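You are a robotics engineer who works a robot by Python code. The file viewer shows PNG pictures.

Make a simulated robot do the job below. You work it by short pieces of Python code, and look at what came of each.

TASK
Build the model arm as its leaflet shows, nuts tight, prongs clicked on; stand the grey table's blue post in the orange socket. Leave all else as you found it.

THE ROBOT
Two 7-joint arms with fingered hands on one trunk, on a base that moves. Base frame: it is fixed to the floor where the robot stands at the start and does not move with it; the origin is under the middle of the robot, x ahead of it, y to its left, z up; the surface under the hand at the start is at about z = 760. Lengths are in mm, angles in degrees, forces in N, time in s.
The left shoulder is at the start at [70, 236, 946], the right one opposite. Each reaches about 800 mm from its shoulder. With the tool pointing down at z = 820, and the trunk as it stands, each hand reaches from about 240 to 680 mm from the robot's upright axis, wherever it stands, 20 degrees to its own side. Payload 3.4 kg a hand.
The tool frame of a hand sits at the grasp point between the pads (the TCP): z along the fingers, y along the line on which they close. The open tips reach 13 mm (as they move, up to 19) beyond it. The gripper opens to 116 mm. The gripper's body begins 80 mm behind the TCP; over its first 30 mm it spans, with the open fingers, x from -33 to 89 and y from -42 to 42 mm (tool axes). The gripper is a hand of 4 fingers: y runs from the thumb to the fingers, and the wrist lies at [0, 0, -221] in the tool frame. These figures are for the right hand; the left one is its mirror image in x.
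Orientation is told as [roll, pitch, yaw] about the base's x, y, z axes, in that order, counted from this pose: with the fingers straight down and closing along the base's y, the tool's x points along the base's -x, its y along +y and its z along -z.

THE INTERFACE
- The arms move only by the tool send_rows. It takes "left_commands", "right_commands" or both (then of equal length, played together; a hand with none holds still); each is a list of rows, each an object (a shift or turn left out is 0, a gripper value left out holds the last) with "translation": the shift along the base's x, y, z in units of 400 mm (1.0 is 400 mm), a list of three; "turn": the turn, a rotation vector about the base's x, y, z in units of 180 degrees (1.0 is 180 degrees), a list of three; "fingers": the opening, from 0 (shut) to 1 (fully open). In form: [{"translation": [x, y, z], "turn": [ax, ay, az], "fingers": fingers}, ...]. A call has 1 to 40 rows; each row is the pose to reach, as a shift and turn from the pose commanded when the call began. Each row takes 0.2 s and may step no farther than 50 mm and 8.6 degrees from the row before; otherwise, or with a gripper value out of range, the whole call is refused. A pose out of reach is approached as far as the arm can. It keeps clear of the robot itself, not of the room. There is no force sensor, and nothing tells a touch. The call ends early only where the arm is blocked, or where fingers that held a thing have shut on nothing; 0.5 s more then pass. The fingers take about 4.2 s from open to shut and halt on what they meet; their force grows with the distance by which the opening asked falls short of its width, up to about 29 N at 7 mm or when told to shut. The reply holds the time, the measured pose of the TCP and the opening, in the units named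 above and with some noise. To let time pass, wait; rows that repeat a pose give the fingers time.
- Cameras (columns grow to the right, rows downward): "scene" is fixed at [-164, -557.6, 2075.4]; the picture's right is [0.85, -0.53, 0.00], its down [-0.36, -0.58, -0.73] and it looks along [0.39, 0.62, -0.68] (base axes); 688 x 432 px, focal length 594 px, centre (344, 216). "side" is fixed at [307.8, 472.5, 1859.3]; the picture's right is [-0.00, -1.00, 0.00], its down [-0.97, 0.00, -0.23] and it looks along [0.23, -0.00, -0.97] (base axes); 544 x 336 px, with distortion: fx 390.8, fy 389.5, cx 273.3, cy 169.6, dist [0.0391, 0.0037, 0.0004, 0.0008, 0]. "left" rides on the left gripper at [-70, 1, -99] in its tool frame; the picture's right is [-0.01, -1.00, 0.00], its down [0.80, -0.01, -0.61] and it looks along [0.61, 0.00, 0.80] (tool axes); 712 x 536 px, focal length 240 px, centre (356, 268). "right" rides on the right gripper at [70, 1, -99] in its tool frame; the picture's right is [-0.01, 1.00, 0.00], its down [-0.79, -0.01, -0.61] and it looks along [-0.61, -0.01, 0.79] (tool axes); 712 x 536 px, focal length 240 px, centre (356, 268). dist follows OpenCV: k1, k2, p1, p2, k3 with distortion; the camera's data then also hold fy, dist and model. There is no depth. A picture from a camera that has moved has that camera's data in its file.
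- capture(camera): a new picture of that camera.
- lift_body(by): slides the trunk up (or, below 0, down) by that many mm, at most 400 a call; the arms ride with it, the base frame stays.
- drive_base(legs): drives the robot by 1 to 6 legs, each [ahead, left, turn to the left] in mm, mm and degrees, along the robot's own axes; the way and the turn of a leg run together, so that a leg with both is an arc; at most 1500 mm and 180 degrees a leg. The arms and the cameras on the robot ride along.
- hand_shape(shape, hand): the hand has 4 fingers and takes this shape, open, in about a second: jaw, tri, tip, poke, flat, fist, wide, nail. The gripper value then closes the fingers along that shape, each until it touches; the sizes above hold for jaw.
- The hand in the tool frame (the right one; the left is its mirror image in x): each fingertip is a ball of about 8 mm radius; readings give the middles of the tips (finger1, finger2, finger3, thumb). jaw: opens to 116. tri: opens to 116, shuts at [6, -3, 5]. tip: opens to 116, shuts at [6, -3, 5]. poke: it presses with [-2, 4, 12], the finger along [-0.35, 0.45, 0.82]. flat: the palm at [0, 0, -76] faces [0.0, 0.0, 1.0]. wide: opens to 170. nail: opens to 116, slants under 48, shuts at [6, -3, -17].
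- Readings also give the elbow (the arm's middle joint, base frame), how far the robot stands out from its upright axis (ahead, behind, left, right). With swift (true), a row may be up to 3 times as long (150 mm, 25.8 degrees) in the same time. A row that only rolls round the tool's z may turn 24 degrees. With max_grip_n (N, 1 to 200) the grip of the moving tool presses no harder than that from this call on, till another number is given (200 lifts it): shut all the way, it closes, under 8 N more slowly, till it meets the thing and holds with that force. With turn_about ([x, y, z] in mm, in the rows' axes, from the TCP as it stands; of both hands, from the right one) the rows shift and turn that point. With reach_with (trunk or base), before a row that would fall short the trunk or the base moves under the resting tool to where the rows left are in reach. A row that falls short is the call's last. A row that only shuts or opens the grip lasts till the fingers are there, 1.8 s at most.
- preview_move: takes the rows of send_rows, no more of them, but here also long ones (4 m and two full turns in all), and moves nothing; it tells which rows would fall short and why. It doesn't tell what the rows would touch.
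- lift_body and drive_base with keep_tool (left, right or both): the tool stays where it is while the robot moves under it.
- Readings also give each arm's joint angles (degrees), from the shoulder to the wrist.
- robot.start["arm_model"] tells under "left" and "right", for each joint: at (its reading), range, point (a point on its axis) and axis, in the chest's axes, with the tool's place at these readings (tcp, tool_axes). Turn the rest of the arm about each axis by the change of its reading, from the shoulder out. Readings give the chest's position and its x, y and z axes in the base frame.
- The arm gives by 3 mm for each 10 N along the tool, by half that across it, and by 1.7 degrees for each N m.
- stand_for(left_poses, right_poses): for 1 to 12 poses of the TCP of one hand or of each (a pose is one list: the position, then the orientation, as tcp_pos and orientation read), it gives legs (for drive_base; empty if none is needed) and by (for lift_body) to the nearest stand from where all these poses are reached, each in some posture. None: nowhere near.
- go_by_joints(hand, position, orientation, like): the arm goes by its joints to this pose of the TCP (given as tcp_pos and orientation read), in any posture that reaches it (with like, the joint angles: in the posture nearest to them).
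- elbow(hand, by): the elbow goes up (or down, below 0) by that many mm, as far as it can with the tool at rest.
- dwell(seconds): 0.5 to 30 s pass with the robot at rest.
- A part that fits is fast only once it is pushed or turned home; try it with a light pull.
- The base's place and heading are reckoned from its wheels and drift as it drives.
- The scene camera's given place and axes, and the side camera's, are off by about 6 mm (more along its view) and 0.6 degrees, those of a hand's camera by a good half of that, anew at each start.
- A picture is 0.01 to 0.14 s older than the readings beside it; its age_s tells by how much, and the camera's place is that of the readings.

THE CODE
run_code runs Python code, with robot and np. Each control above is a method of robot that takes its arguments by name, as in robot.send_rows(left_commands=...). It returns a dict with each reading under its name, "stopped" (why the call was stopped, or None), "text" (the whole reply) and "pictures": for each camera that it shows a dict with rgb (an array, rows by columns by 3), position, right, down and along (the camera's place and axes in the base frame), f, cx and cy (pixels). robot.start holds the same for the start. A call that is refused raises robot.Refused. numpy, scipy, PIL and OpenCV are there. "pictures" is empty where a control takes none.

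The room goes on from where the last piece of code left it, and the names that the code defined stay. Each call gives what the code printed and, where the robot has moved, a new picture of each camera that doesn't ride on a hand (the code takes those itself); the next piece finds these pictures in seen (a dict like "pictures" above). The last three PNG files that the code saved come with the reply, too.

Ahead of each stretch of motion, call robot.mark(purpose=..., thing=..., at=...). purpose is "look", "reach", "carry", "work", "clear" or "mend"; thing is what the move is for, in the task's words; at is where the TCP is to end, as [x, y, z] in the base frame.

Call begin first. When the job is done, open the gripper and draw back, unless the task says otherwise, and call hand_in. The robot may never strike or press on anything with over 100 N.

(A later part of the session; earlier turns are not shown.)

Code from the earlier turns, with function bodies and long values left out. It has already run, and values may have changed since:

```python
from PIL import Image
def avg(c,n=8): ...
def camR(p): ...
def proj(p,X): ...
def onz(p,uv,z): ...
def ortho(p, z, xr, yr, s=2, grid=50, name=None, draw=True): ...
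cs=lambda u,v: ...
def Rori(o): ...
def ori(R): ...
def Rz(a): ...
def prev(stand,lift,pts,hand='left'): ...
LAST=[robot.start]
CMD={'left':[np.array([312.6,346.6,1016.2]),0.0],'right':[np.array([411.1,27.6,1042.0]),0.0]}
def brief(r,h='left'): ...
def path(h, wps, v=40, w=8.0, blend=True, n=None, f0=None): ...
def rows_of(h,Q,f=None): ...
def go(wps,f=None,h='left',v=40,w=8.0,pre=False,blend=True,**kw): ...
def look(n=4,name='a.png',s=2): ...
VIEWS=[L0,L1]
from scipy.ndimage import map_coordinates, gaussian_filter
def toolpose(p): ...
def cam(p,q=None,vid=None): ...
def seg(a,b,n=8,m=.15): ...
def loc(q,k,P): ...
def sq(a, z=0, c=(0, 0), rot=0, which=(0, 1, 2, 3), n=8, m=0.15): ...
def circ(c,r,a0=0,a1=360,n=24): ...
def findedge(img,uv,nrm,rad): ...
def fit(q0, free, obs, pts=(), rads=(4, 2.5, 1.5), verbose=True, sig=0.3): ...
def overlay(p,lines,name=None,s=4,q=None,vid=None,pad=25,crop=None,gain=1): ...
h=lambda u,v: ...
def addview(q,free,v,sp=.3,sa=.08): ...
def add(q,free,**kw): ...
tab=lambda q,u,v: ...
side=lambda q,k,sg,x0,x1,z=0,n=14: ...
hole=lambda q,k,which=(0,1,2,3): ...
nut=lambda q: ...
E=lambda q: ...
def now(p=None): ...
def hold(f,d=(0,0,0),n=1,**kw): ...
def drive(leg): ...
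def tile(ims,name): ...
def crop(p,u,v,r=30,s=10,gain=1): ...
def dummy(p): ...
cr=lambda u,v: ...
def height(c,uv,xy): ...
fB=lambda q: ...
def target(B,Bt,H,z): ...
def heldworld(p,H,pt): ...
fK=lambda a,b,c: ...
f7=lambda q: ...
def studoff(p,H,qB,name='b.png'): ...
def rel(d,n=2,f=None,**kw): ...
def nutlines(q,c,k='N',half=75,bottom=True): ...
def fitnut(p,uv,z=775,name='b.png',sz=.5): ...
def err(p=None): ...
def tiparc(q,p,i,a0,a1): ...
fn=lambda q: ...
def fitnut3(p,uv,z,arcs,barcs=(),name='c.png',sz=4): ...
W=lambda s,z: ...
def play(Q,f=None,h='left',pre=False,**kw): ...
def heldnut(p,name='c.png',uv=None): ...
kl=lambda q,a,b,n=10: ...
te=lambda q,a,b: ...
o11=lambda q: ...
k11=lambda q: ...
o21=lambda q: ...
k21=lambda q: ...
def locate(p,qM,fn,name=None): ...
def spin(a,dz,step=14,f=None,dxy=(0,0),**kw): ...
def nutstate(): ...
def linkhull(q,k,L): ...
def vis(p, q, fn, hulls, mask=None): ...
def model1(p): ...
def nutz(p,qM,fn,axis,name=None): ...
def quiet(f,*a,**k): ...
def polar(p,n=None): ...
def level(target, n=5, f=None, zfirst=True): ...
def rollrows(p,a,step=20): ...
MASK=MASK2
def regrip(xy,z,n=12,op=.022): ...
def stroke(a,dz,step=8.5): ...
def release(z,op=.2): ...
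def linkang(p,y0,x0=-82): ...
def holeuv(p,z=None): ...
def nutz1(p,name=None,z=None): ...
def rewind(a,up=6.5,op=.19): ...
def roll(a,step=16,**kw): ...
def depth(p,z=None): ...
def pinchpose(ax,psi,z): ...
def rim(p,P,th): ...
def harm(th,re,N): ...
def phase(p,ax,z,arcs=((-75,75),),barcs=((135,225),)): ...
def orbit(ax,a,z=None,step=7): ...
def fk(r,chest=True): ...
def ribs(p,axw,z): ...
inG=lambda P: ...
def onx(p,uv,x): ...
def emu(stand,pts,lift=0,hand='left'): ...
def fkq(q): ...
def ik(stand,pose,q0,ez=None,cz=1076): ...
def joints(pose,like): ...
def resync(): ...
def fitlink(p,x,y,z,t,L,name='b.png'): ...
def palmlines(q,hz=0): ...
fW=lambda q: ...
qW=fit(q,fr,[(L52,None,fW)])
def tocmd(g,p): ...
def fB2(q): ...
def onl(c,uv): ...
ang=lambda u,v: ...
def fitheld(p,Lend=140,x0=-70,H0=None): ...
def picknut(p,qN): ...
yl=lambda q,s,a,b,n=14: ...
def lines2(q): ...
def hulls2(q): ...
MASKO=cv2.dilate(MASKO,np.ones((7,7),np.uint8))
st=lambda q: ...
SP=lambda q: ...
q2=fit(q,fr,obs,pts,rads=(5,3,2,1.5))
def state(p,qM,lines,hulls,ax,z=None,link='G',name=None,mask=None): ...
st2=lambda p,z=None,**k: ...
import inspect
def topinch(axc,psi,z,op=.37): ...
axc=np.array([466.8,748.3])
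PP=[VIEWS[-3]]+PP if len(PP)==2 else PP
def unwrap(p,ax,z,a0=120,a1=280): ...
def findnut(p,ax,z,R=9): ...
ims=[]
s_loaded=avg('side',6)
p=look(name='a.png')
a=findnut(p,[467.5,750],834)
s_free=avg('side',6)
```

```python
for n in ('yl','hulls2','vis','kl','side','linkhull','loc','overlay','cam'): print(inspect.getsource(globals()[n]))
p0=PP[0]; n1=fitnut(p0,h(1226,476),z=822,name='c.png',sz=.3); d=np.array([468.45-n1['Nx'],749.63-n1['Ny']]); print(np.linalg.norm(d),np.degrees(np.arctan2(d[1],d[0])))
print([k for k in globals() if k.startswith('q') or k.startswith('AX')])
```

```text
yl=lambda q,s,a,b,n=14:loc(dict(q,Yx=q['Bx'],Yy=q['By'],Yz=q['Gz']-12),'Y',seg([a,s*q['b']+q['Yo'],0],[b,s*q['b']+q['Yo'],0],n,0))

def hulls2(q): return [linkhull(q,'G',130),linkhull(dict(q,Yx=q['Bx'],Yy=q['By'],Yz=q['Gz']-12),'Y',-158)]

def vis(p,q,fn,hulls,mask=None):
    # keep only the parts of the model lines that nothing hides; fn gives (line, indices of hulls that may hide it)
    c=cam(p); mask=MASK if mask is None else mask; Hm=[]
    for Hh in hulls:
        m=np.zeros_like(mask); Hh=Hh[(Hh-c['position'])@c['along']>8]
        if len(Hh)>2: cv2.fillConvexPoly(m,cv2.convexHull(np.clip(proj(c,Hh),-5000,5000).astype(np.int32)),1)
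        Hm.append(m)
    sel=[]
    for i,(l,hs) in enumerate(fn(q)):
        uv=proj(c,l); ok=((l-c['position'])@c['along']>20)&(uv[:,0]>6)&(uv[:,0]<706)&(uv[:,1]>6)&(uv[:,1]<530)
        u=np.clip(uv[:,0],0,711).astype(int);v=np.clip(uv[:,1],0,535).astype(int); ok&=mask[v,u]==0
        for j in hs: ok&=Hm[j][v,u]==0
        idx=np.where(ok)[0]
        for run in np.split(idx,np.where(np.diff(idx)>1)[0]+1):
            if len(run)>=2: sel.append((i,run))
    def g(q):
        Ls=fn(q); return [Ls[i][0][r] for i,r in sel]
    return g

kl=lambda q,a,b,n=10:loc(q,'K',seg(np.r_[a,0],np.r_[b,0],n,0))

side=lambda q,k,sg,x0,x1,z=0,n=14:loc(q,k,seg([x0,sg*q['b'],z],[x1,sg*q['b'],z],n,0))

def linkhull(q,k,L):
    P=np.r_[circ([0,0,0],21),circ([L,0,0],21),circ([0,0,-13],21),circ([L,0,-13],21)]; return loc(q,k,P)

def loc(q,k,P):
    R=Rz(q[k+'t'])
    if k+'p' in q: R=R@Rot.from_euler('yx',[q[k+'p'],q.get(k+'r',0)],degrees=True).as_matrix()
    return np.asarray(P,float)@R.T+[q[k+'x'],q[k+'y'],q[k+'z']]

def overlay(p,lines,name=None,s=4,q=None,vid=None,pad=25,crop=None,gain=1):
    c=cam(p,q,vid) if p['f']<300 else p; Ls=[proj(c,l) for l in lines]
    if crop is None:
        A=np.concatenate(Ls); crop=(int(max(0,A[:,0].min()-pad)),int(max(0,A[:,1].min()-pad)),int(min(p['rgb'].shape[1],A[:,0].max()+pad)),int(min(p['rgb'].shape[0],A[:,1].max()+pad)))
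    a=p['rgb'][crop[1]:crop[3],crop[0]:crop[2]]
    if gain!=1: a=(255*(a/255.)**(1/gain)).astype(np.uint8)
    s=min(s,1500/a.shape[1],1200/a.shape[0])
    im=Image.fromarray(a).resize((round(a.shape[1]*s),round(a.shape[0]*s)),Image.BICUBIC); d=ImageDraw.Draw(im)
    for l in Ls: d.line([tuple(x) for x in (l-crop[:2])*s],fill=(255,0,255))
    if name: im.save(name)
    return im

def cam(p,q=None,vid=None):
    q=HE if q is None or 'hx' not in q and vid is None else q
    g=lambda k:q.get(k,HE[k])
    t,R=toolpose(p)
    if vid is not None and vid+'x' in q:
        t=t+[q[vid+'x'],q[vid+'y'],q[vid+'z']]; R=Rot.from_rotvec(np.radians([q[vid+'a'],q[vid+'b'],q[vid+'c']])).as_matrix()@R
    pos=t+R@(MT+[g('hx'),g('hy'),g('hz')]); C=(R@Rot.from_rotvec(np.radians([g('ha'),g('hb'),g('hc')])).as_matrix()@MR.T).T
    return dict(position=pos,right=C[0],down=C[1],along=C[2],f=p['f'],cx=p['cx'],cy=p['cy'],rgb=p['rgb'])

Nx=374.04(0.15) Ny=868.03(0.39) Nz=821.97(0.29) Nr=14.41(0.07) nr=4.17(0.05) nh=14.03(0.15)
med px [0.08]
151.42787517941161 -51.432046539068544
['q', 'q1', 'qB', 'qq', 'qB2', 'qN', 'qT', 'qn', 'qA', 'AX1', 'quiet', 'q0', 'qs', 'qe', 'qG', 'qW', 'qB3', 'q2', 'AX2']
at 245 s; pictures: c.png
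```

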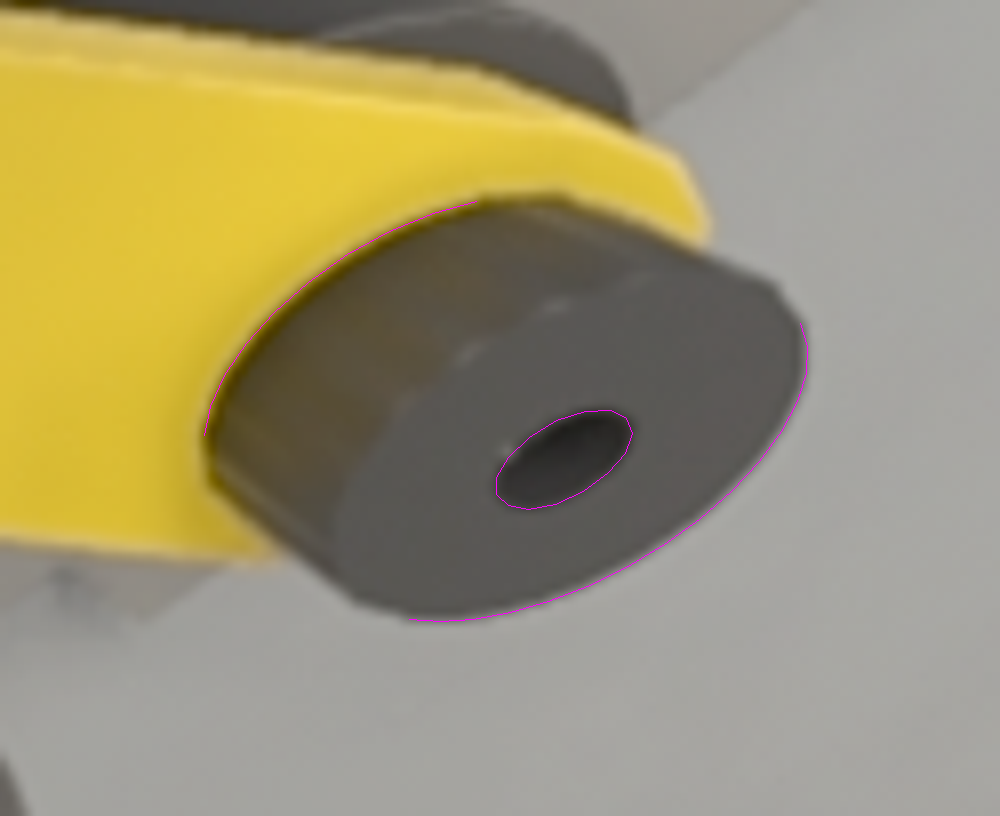

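```python
def links(p,a,Yt,Gt,name='b.png',mask=None):
    # a: nut-2 axis as seen in this view
    q={k:v for k,v in q2.items() if k[0]!='v'}; n=quiet(fitnut,p,proj(cam(p),[a[0],a[1],834]),z=834,name=None,sz=.3)
    q.update(Bx=n['Nx'],By=n['Ny'],Gx=n['Nx'],Gy=n['Ny'],Yt=Yt,Gt=Gt)
    fn=vis(p,q,lines2,hulls2(q),MASKO if mask is None else mask)
    q=fit(q,dict(Gx=.5,Gy=.5,Gz=1,Gt=3,Yt=3,Yo=.5,Kx=2,Ky=2,Kt=.3,Kz=1),[(p,None,fn)],rads=(3.5,2.5,1.5),verbose=False)
    if name: overlay(p,fn(q),name)
    print('nut2',round(n['Nx'],2),round(n['Ny'],2),'yellow',round(q['Yt']-q['Kt']+90,2),'green',round(q['Gt']-q['Kt']+90,2),{k:round(q[k],2) for k in ('Gz','Kx','Ky','Kz','Kt','Yo')}); return q
links(PP[0],[468.45,749.63],-51.3,-106,'c.png'); ql=links(PP[-1],[464.38,745.3],-53.5,-108.3)
```

```text
nut2 468.45 749.63 yellow 25.08 green -30.28 {'Gz': np.float64(821.17), 'Kx': np.float64(451.95), 'Ky': np.float64(929.8), 'Kz': np.float64(767.97), 'Kt': np.float64(13.67), 'Yo': np.float64(-0.58)}
nut2 464.38 745.3 yellow 22.93 green -32.25 {'Gz': np.float64(820.08), 'Kx': np.float64(452.83), 'Ky': np.float64(926.19), 'Kz': np.float64(769.86), 'Kt': np.float64(13.65), 'Yo': np.float64(-0.2)}
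at 245 s; pictures: c.png, b.png
```

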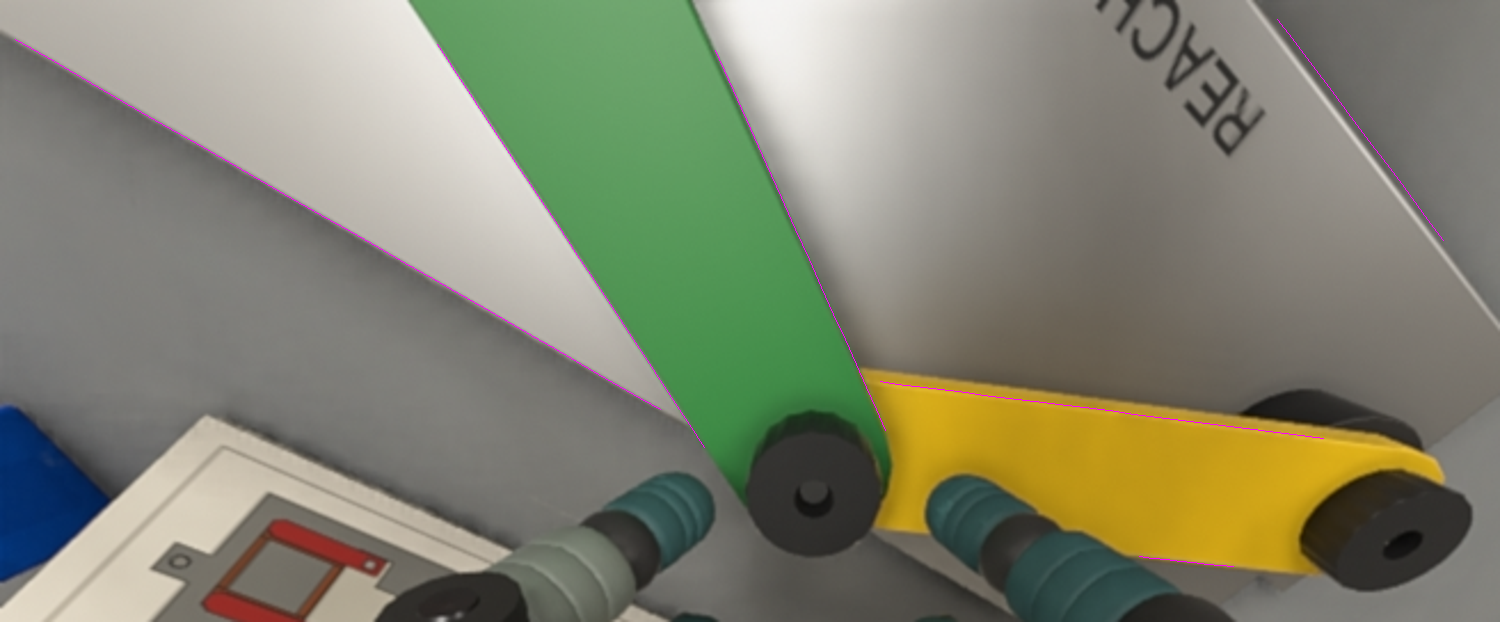

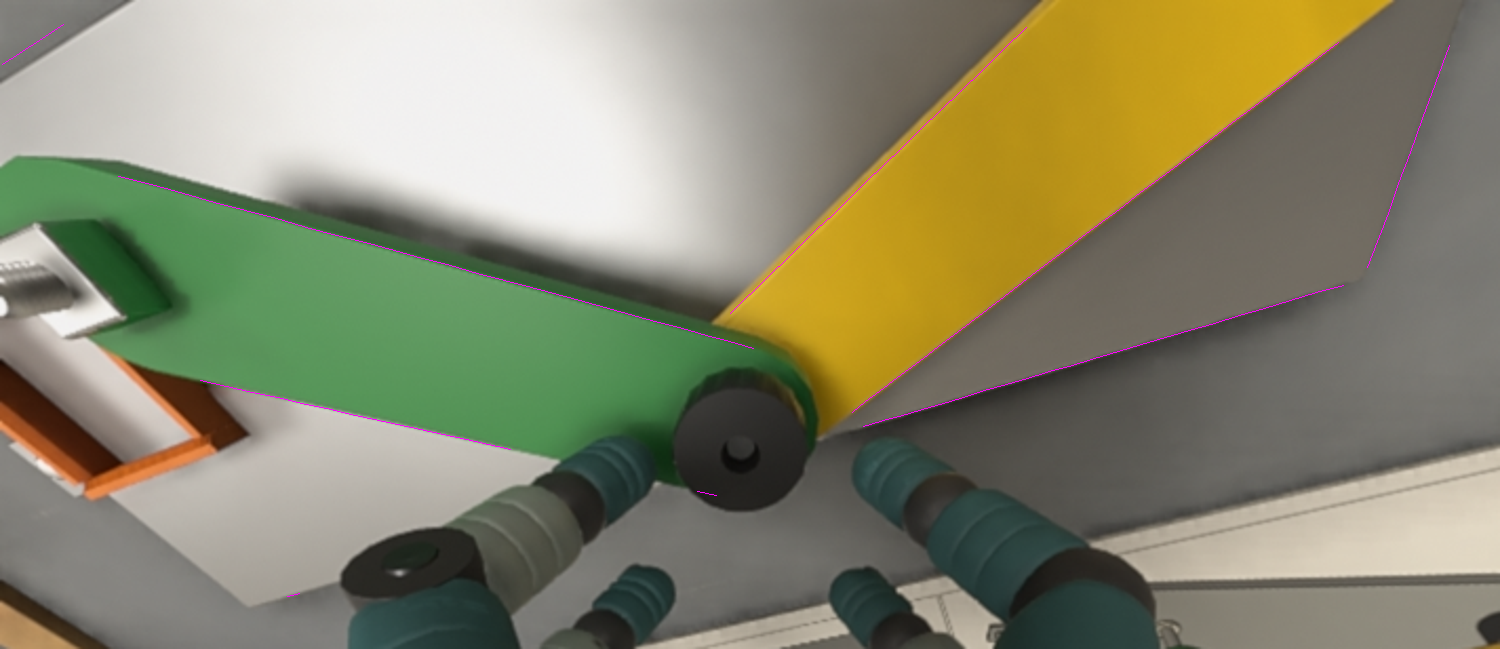

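```python
p=PP[-1]; t,R=toolpose(p); psi=CMD['left'][1]; u=np.array([np.cos(np.radians(psi)),np.sin(np.radians(psi))])
axn=axc+np.array([464.38,745.3])-(t[:2]+18.5*u); print(axn)
robot.mark(purpose="mend",thing="model arm (swing the links back into line by nut 2)",at=[487,747,836])
g=pinchpose(axn,psi,837.0); play([g,g],f=[.34,0],max_grip_n=200); e0=err(); pa=look(name=None)
a=findnut(pa,[465,746],834); phase(pa,a,834,arcs=(),barcs=((140,220),)); links(pa,a,-53.4,-108.5,None,MASK|MASKO)
dd=np.array([4.4,3.4]); rel([dd[0],dd[1],0],3); e1=err(); pb=look(name='a.png')
a=findnut(pb,[468,749],834); phase(pb,a,834,arcs=(),barcs=((140,220),)); links(pb,a,-51.8,-107,'b.png',MASK|MASKO)
```

```text
[461.637831   745.22616335]
t 247.8 stop None | tcp [480.4, 745.7, 836.1] ori [0.1, -0.1, 175.0] w 17.0 | q [21.0, 113.3, -57.7, 71.7, -55.6, 67.1, 46.1] elb [272.2, 547.1, 1161.2] chest z 1077.1
actual [481.12 745.15 836.66] [  0.26  -0.06 174.97] actual-cmd [ 0.56  1.58 -0.34 -0.03]
nut [464.67 745.56 834.04] in tool [-17.2   0.5   3.2] phase, amp, rms [(7.1, 0.127, 0.059)]
nut2 464.67 745.56 yellow 22.99 green -32.26 {'Gz': np.float64(821.08), 'Kx': np.float64(453.01), 'Ky': np.float64(927.73), 'Kz': np.float64(768.56), 'Kt': np.float64(13.72), 'Yo': np.float64(-0.62)}
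t 248.9 stop None | tcp [485.3, 748.0, 835.0] ori [0.3, 0.0, 175.2] w 16.9 | q [20.4, 112.1, -56.3, 70.0, -56.1, 68.0, 46.1] elb [274.2, 547.7, 1156.6] chest z 1077.4
actual [485.18 748.05 835.86] [  0.25  -0.06 175.13] actual-cmd [ 0.21  1.08 -1.14  0.13]
nut [467.06 748.76 834.03] in tool [-18.    0.9   2.7] phase, amp, rms [(7.9, 0.109, 0.069)]
nut2 467.06 748.76 yellow 24.06 green -31.24 {'Gz': np.float64(820.58), 'Kx': np.float64(453.34), 'Ky': np.float64(929.36), 'Kz': np.float64(768.12), 'Kt': np.float64(13.71), 'Yo': np.float64(-0.38)}
at 249 s; pictures: scene, side, a.png, b.png
```

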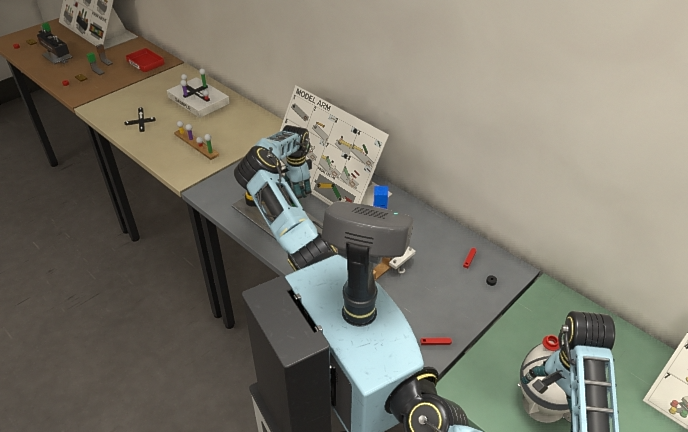

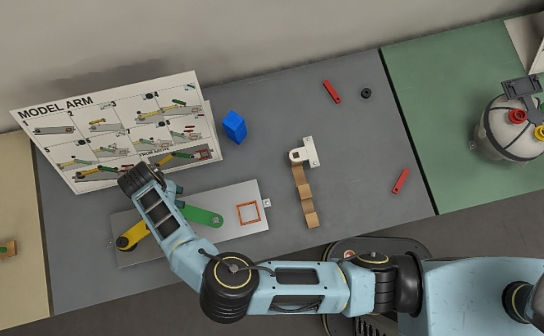

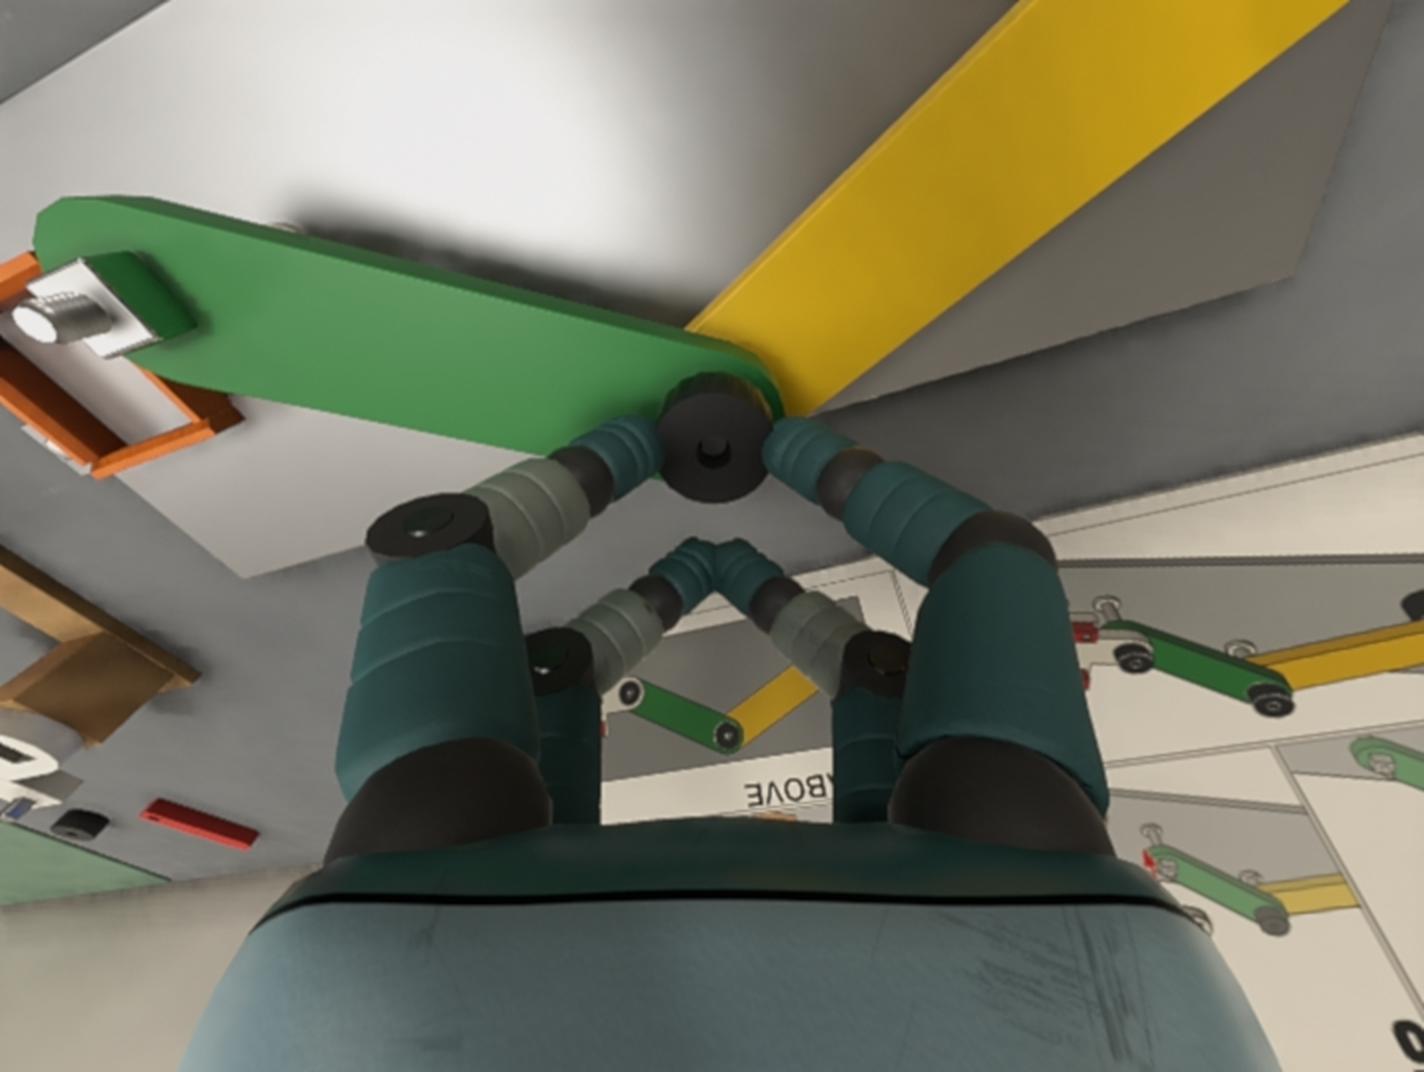

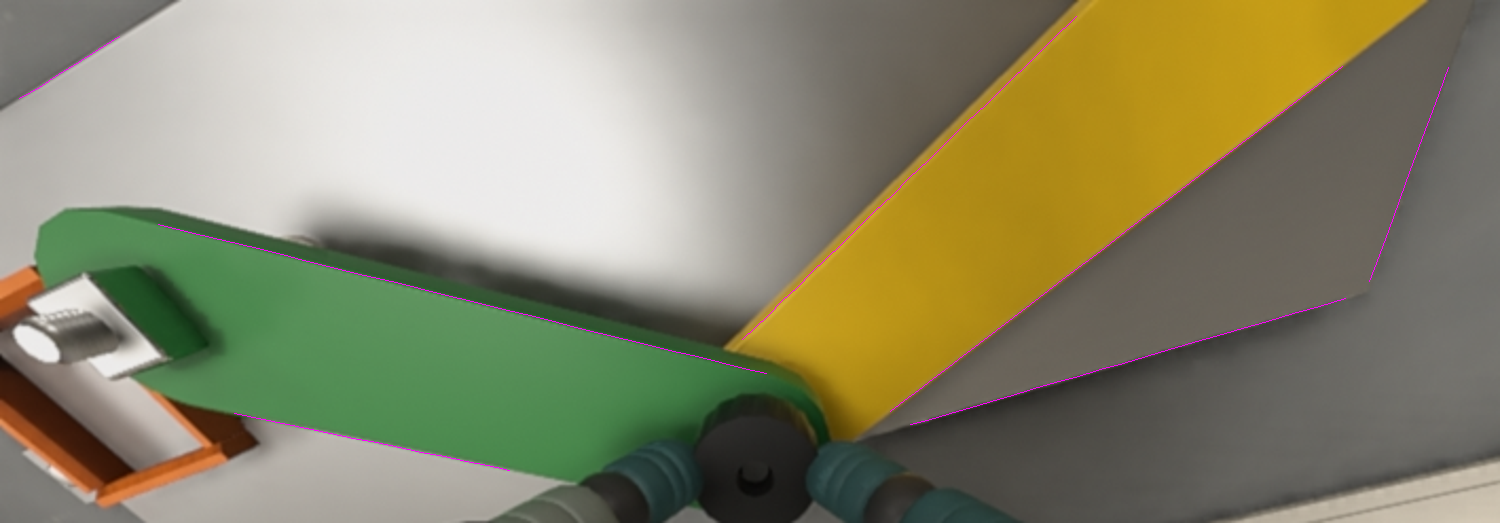

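```python
ax0=axn+dd; ax1=ax0+np.array([2.0,1.6]); psi=CMD['left'][1]
robot.mark(purpose="work",thing="nut 2 (tighten)",at=[486,746,836])
r=play([pinchpose(ax0+(ax1-ax0)*k,psi-10*k,837.0) for k in (1/3,2/3,1)]); e1=err(); pc=look(name='a.png'); print(r['left_fingertips'])
a=findnut(pc,[468,749],834); phase(pc,a,834,arcs=(),barcs=((140,220),(170,230))); links(pc,a,-51.5,-106.7,None,MASK|MASKO)
Image.fromarray(np.concatenate([unwrap(p,findnut(p,[467,748],834),834,100,260) for p in (pa,pb,pc)])).save('b.png')
```

```text
t 250.0 stop None | tcp [486.8, 745.8, 836.2] ori [0.4, 0.0, 165.6] w 16.6 | q [21.2, 111.7, -56.0, 70.1, -57.2, 68.6, 37.4] elb [274.3, 551.8, 1155.1] chest z 1077.4
actual [486.79 745.69 836.39] [  0.34  -0.01 165.56] actual-cmd [ 0.39  0.38 -0.61  0.56]
[[-19.7, 20.1, 4.5], [18.8, 4.4, 3.7], [18.9, -5.1, 4.6], [-20.2, -17.5, 3.0]]
nut [467.35 749.13 833.98] in tool [-19.7   1.4   2.6] phase, amp, rms [(8.3, 0.142, 0.083), (7.4, 0.155, 0.03)]
nut2 467.35 749.13 yellow 24.75 green -30.9 {'Gz': np.float64(822.91), 'Kx': np.float64(452.94), 'Ky': np.float64(928.83), 'Kz': np.float64(767.43), 'Kt': np.float64(13.6), 'Yo': np.float64(-1.25)}
at 250 s; pictures: scene, side, a.png, b.png
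```

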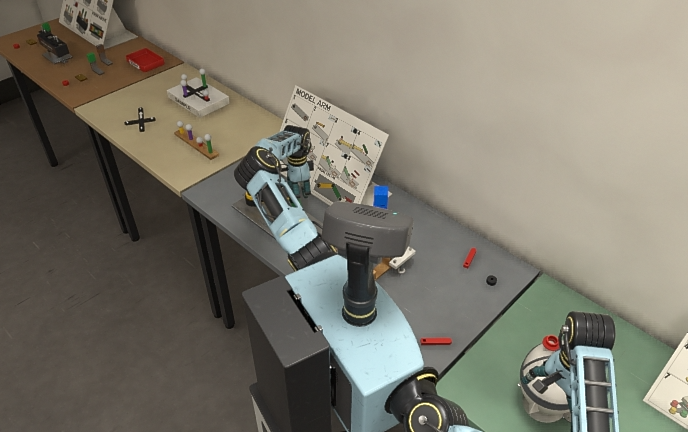

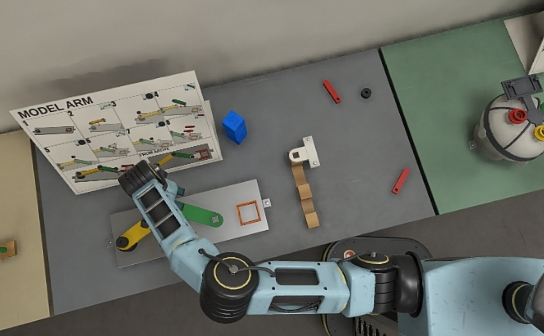

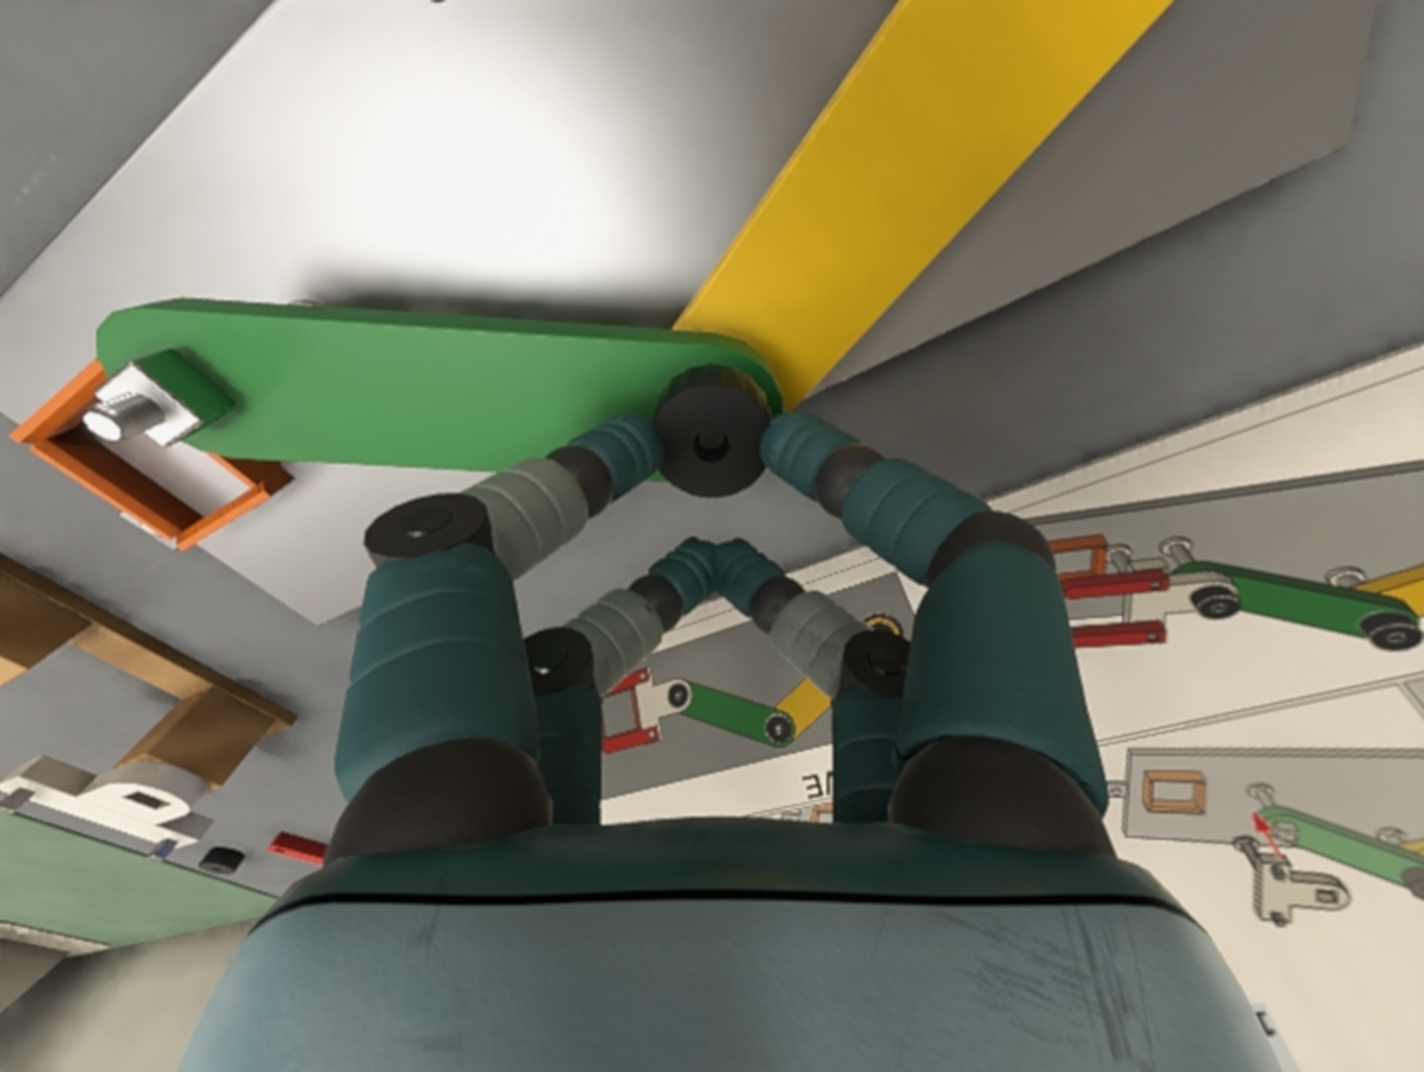

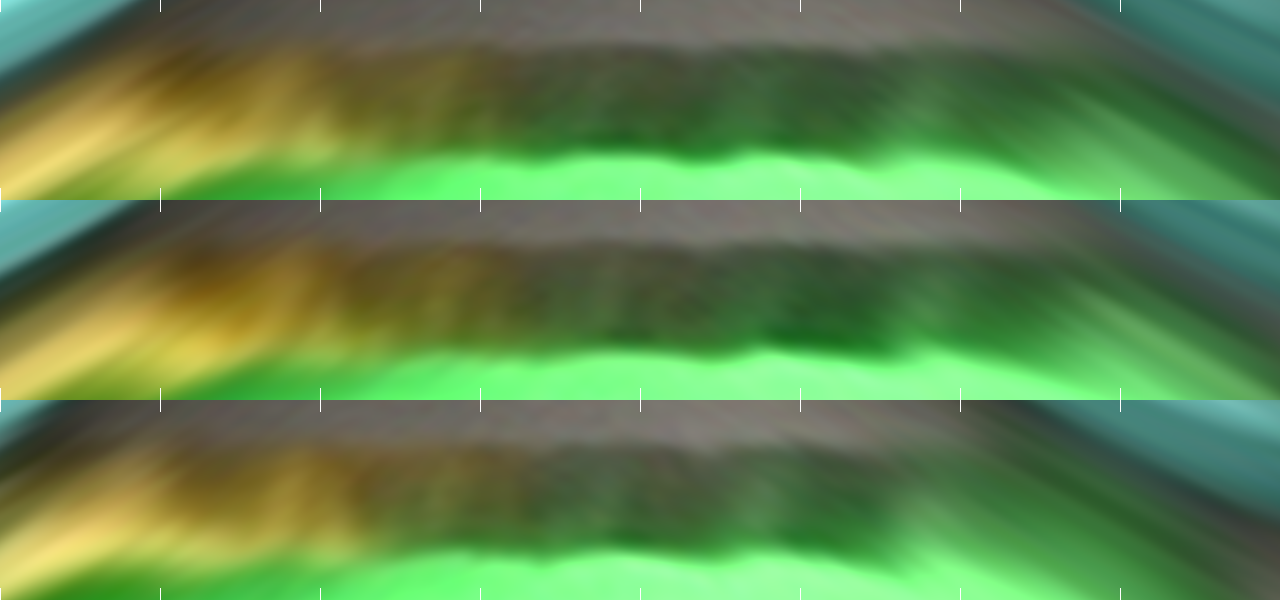

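```python
robot.mark(purpose="mend",thing="model arm (swing the links back into line by nut 2)",at=[488,748,836])
r=rel([1.5,1.9,0],2); e1=err(); pd_=look(name=None)
a=findnut(pd_,[468,749],834); phase(pd_,a,834,arcs=(),barcs=((140,220),(170,230))); ql=links(pd_,a,-51.3,-106.5,'b.png',MASK|MASKO)
print({k:round(float(v),2) for k,v in qW.items() if k[0] not in 'vh'})
s=avg('side',6); tile([crop(s,230,213,40,8,1.),crop(s,304,158,40,8,1.)],'a.png')
```

```text
t 251.0 stop None | tcp [486.8, 746.9, 835.8] ori [0.5, 0.0, 165.7] w 16.4 | q [21.0, 111.3, -55.7, 69.4, -57.3, 69.0, 37.2] elb [276.0, 549.7, 1153.5] chest z 1077.3
actual [487.32 746.9  836.5 ] [  0.45  -0.08 165.69] actual-cmd [-0.57 -0.31 -0.5   0.69]
nut [468.37 749.75 834.01] in tool [-19.6   2.    3.2] phase, amp, rms [(8.1, 0.169, 0.083), (7.8, 0.165, 0.047)]
nut2 468.37 749.75 yellow 24.92 green -30.79 {'Gz': np.float64(823.15), 'Kx': np.float64(452.76), 'Ky': np.float64(928.97), 'Kz': np.float64(768.04), 'Kt': np.float64(13.74), 'Yo': np.float64(-1.28)}
{'a': 8.34, 'b': 19.07, 'th': 11.3, 'Wx': 603.16, 'Wy': 407.45, 'Wz': 823.28, 'Wt': -76.26, 'c0': 31.22, 'c1': 57.19, 'cw': 44.19}
at 251 s; pictures: scene, side, b.png, a.png
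```

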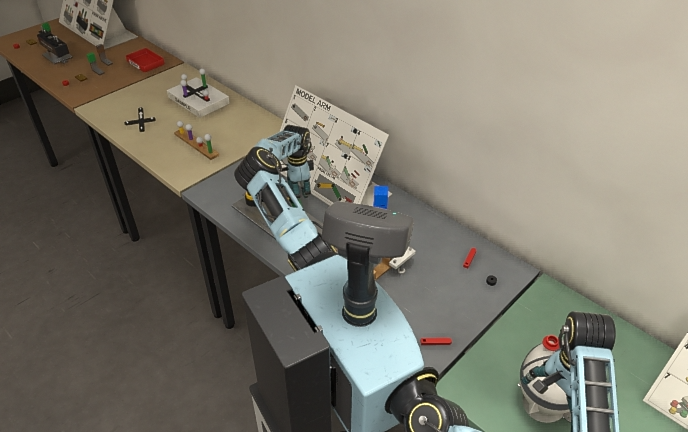

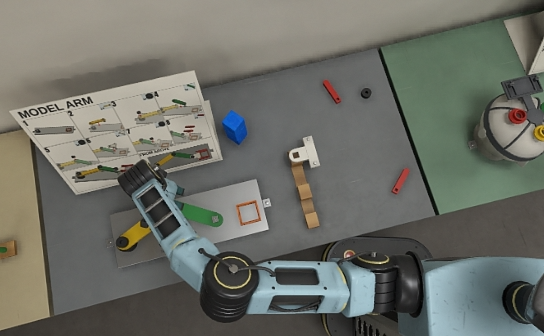

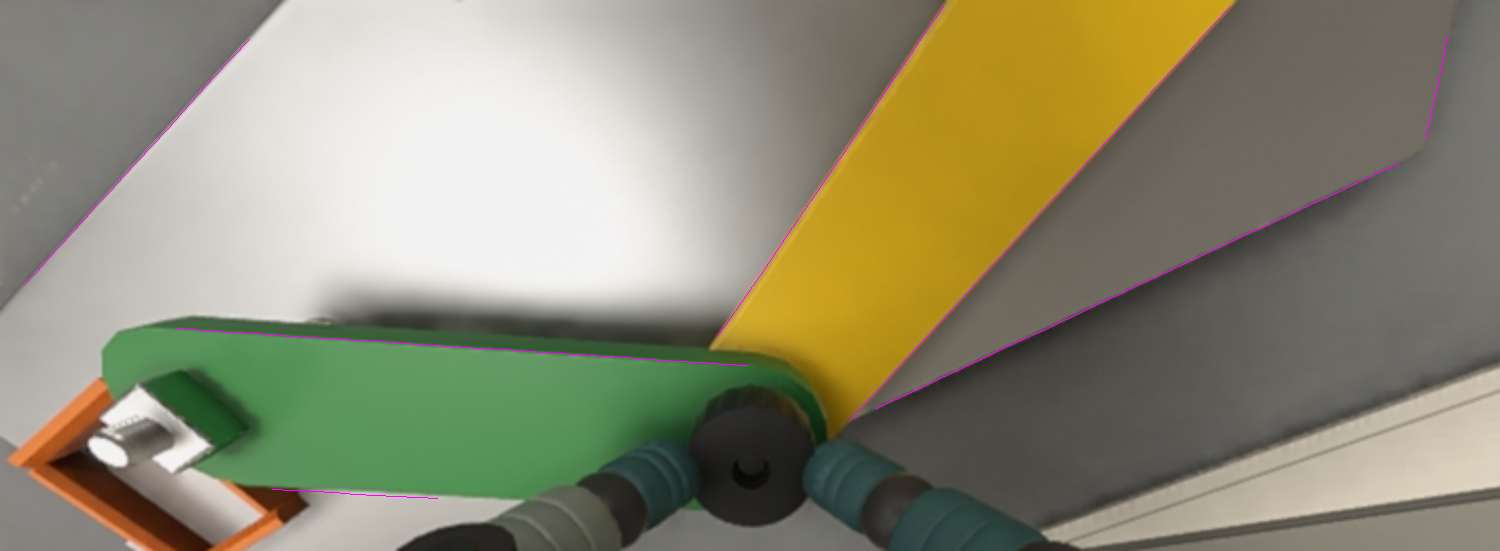

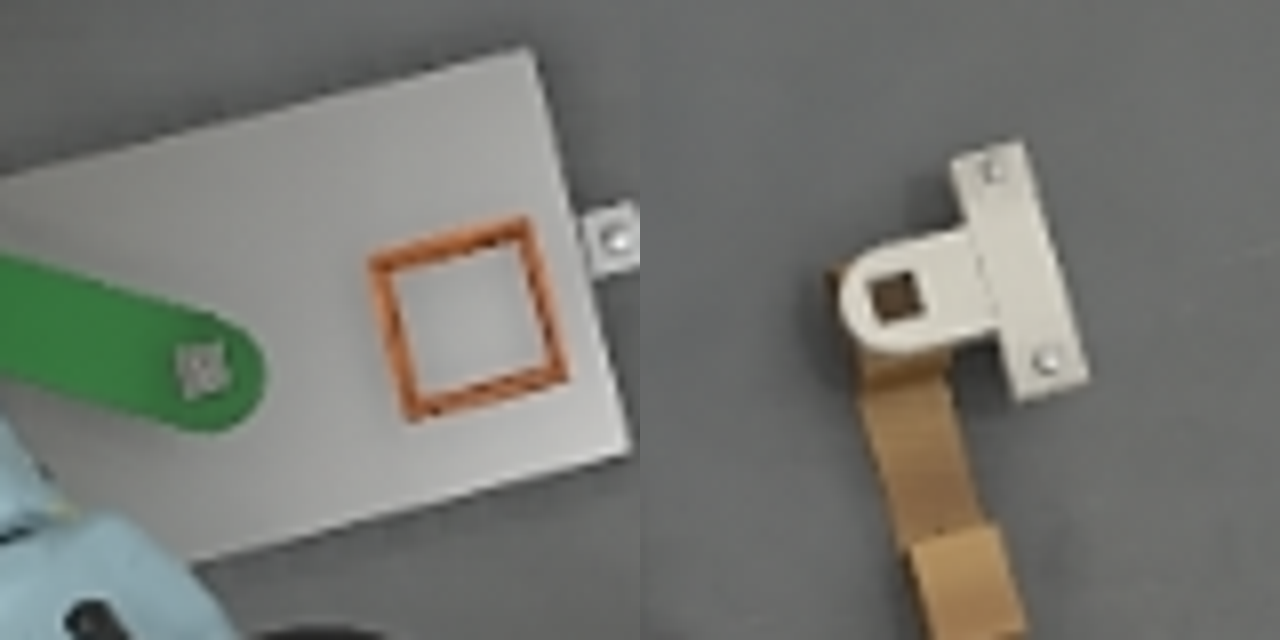

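```python
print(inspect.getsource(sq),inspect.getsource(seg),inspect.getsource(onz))
idx=[]
for i,p in enumerate(VIEWS):
    if i<56: continue
    c=cam(p); P=np.array([447,541,782.]); 
    if (P-c['position'])@c['along']<20: continue
    uv=proj(c,P)
    if 20<uv[0]<690 and 10<uv[1]<400: idx.append(i); print(i,uv.round(),toolpose(p)[0].round(),p['cmd'][1])
sd=avg('side',12)
def sidefit(sd):
    c=sd; f=lambda u,v,z:onz(c,(190+u/8,173+v/8),z)
    S=f(470,318,782); B=f(203,370,832); A=f(0,175,768);C=f(527,48,768); d=(C-A)[:2]; d/=np.linalg.norm(d); n=np.array([-d[1],d[0]])
    print(S,B,np.degrees(np.arctan2(d[1],d[0])),'along',(S-B)[:2]@d,'lat',(S-B)[:2]@n)
sidefit(sd)
```

```text
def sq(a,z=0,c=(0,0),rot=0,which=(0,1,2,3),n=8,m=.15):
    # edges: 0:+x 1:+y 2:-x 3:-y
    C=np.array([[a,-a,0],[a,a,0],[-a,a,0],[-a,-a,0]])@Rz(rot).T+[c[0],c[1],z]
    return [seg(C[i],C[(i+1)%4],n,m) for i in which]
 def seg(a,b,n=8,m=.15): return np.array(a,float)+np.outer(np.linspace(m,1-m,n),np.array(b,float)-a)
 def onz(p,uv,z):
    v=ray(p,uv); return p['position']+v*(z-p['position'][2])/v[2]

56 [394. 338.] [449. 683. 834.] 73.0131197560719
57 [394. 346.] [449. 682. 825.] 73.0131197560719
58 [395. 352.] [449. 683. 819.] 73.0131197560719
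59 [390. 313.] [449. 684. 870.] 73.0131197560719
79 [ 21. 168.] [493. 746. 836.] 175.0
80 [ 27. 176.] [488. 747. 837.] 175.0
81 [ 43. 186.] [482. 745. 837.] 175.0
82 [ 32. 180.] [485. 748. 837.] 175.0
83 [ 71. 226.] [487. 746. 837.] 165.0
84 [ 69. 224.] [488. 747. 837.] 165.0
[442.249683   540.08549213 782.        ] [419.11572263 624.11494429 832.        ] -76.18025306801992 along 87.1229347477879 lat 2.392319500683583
at 251 s; pictures: none, as the robot has not moved
```

```python
c=np.r_[CMD['left'][0],CMD['left'][1]]
W=np.array([603.6,407.6]); Wt=-76.26; uW=np.array([np.cos(np.radians(Wt)),np.sin(np.radians(Wt))]); g=W+25*uW
Q=path('left',[[c[0],c[1],895,c[3]],[g[0]-25,g[1]+60,900,110],[g[0]-.5,g[1]-1,858,Wt+180]])
print(len(Q),robot.preview_move(left_commands=rows_of('left',np.r_[Q,[[g[0],g[1],821,Wt+180]]],None))['text'])
robot.mark(purpose="clear",thing="nut 2",at=[487,747,837])
hold(.4,d=(-1.5,-1.6,.5))
robot.mark(purpose="reach",thing="white palm",at=[float(g[0]),float(g[1]),822])
c=np.r_[CMD['left'][0],CMD['left'][1]]
Q=path('left',[[c[0],c[1],895,c[3]],[g[0]-25,g[1]+60,900,110],[g[0]-.5,g[1]-1,858,Wt+180]])
play(Q,f=.9,pre=True); e=err(); p=look()
```

```text
13 every row is in reach
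left fingertips at the last pose, as now bent (base frame): [[585.0, 398.0, 816.0], [611.0, 365.0, 816.0], [620.0, 368.0, 816.0], [623.0, 408.0, 817.0]]
t 252.6 stop None | tcp [486.8, 747.3, 836.0] ori [0.4, 0.0, 165.0] w 46.4 | q [21.2, 111.7, -56.0, 69.9, -57.3, 68.6, 36.6] elb [274.1, 549.6, 1157.2] chest z 1075.9
t 255.7 stop None | tcp [609.2, 381.9, 858.7] ori [0.1, 0.2, 103.9] w 104.5 | q [-21.9, 115.1, 12.6, 118.9, -74.0, 69.6, 49.8] elb [362.6, 527.6, 1181.0] chest z 1077.2
actual [609.72 381.67 858.4 ] [  0.06   0.   103.79] actual-cmd [ 0.69 -0.65  0.4   0.05]
at 256 s; pictures: scene, side, a.png
```

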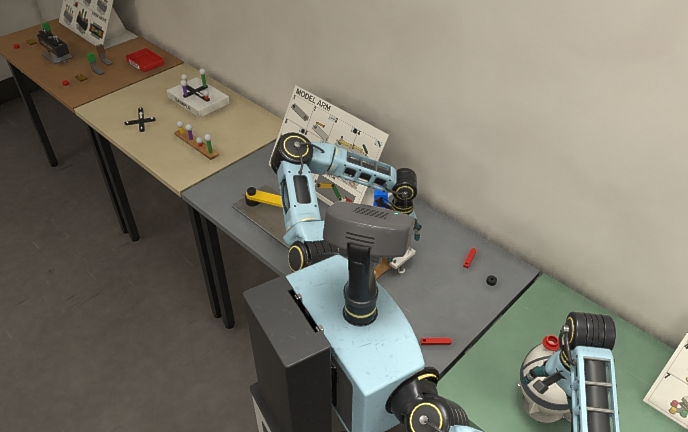

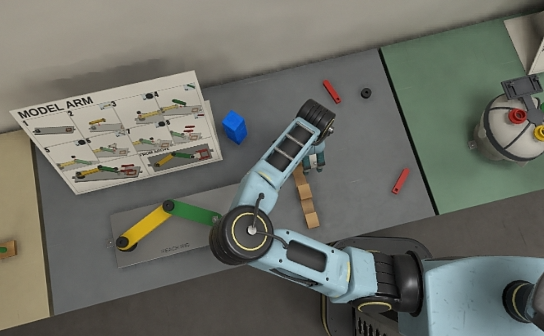

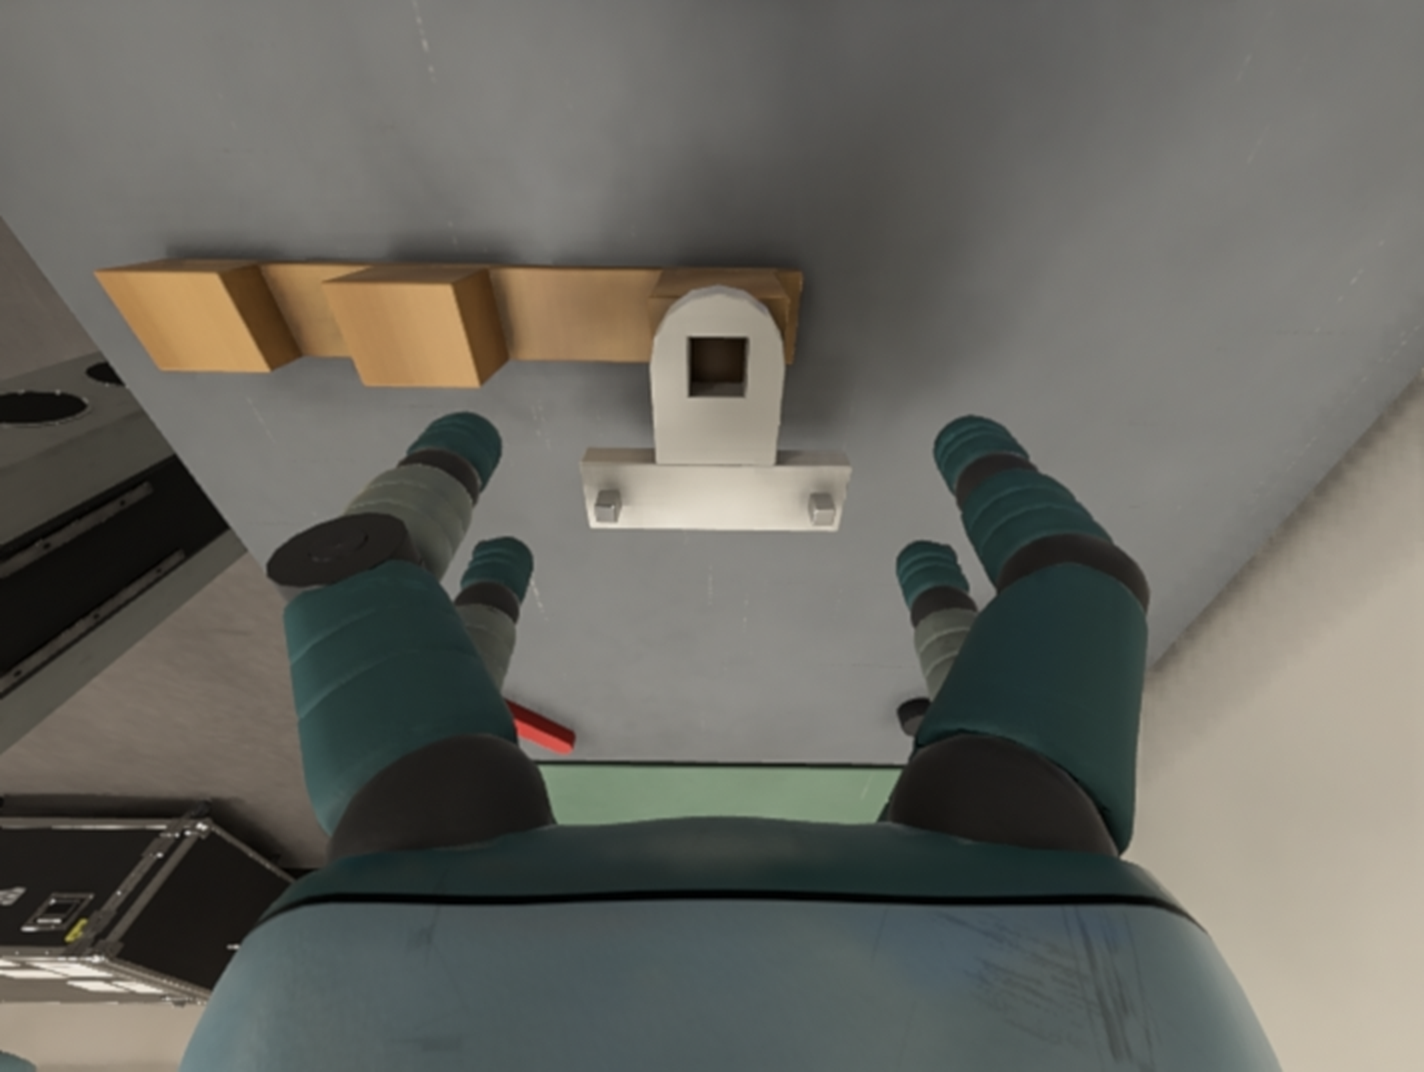

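```python
pW=p
q={k:v for k,v in qW.items() if k[0] not in 'vh'}
f=lambda q:[loc(q,'W',l) for l in palmlines(q)]
q=fit(q,dict(Wx=3,Wy=3,Wz=1,Wt=2,c0=.5,c1=.5,cw=.5),[(p,None,f)],rads=(3,2,1.5)); qW2=q
overlay(p,f(q),'b.png',s=8)
Rw=Rz(q['Wt']); o=np.array([q['Wx'],q['Wy'],0])
for uv,z in (((650,296),811),((787,297),811),((451,282),799),((479,386),799),((218,271),787)): print(uv,(Rw.T@(onz(cam(p),h(*uv),z)-o)).round(1))
```

```text
Wx=603.85(0.04) Wy=407.63(0.10) Wz=821.94(0.28) Wt=-76.41(0.07) c0=30.79(0.11) c1=56.92(0.14) cw=43.83(0.11)
med px [0.14]
(650, 296) [-16.1 -19.2 811. ]
(787, 297) [-16.5  19.1 811. ]
(451, 282) [-16.6 -79.6 799. ]
(479, 386) [ 14.9 -80.2 799. ]
(218, 271) [ -16.4 -158.4  787. ]
at 256 s; pictures: b.png
```

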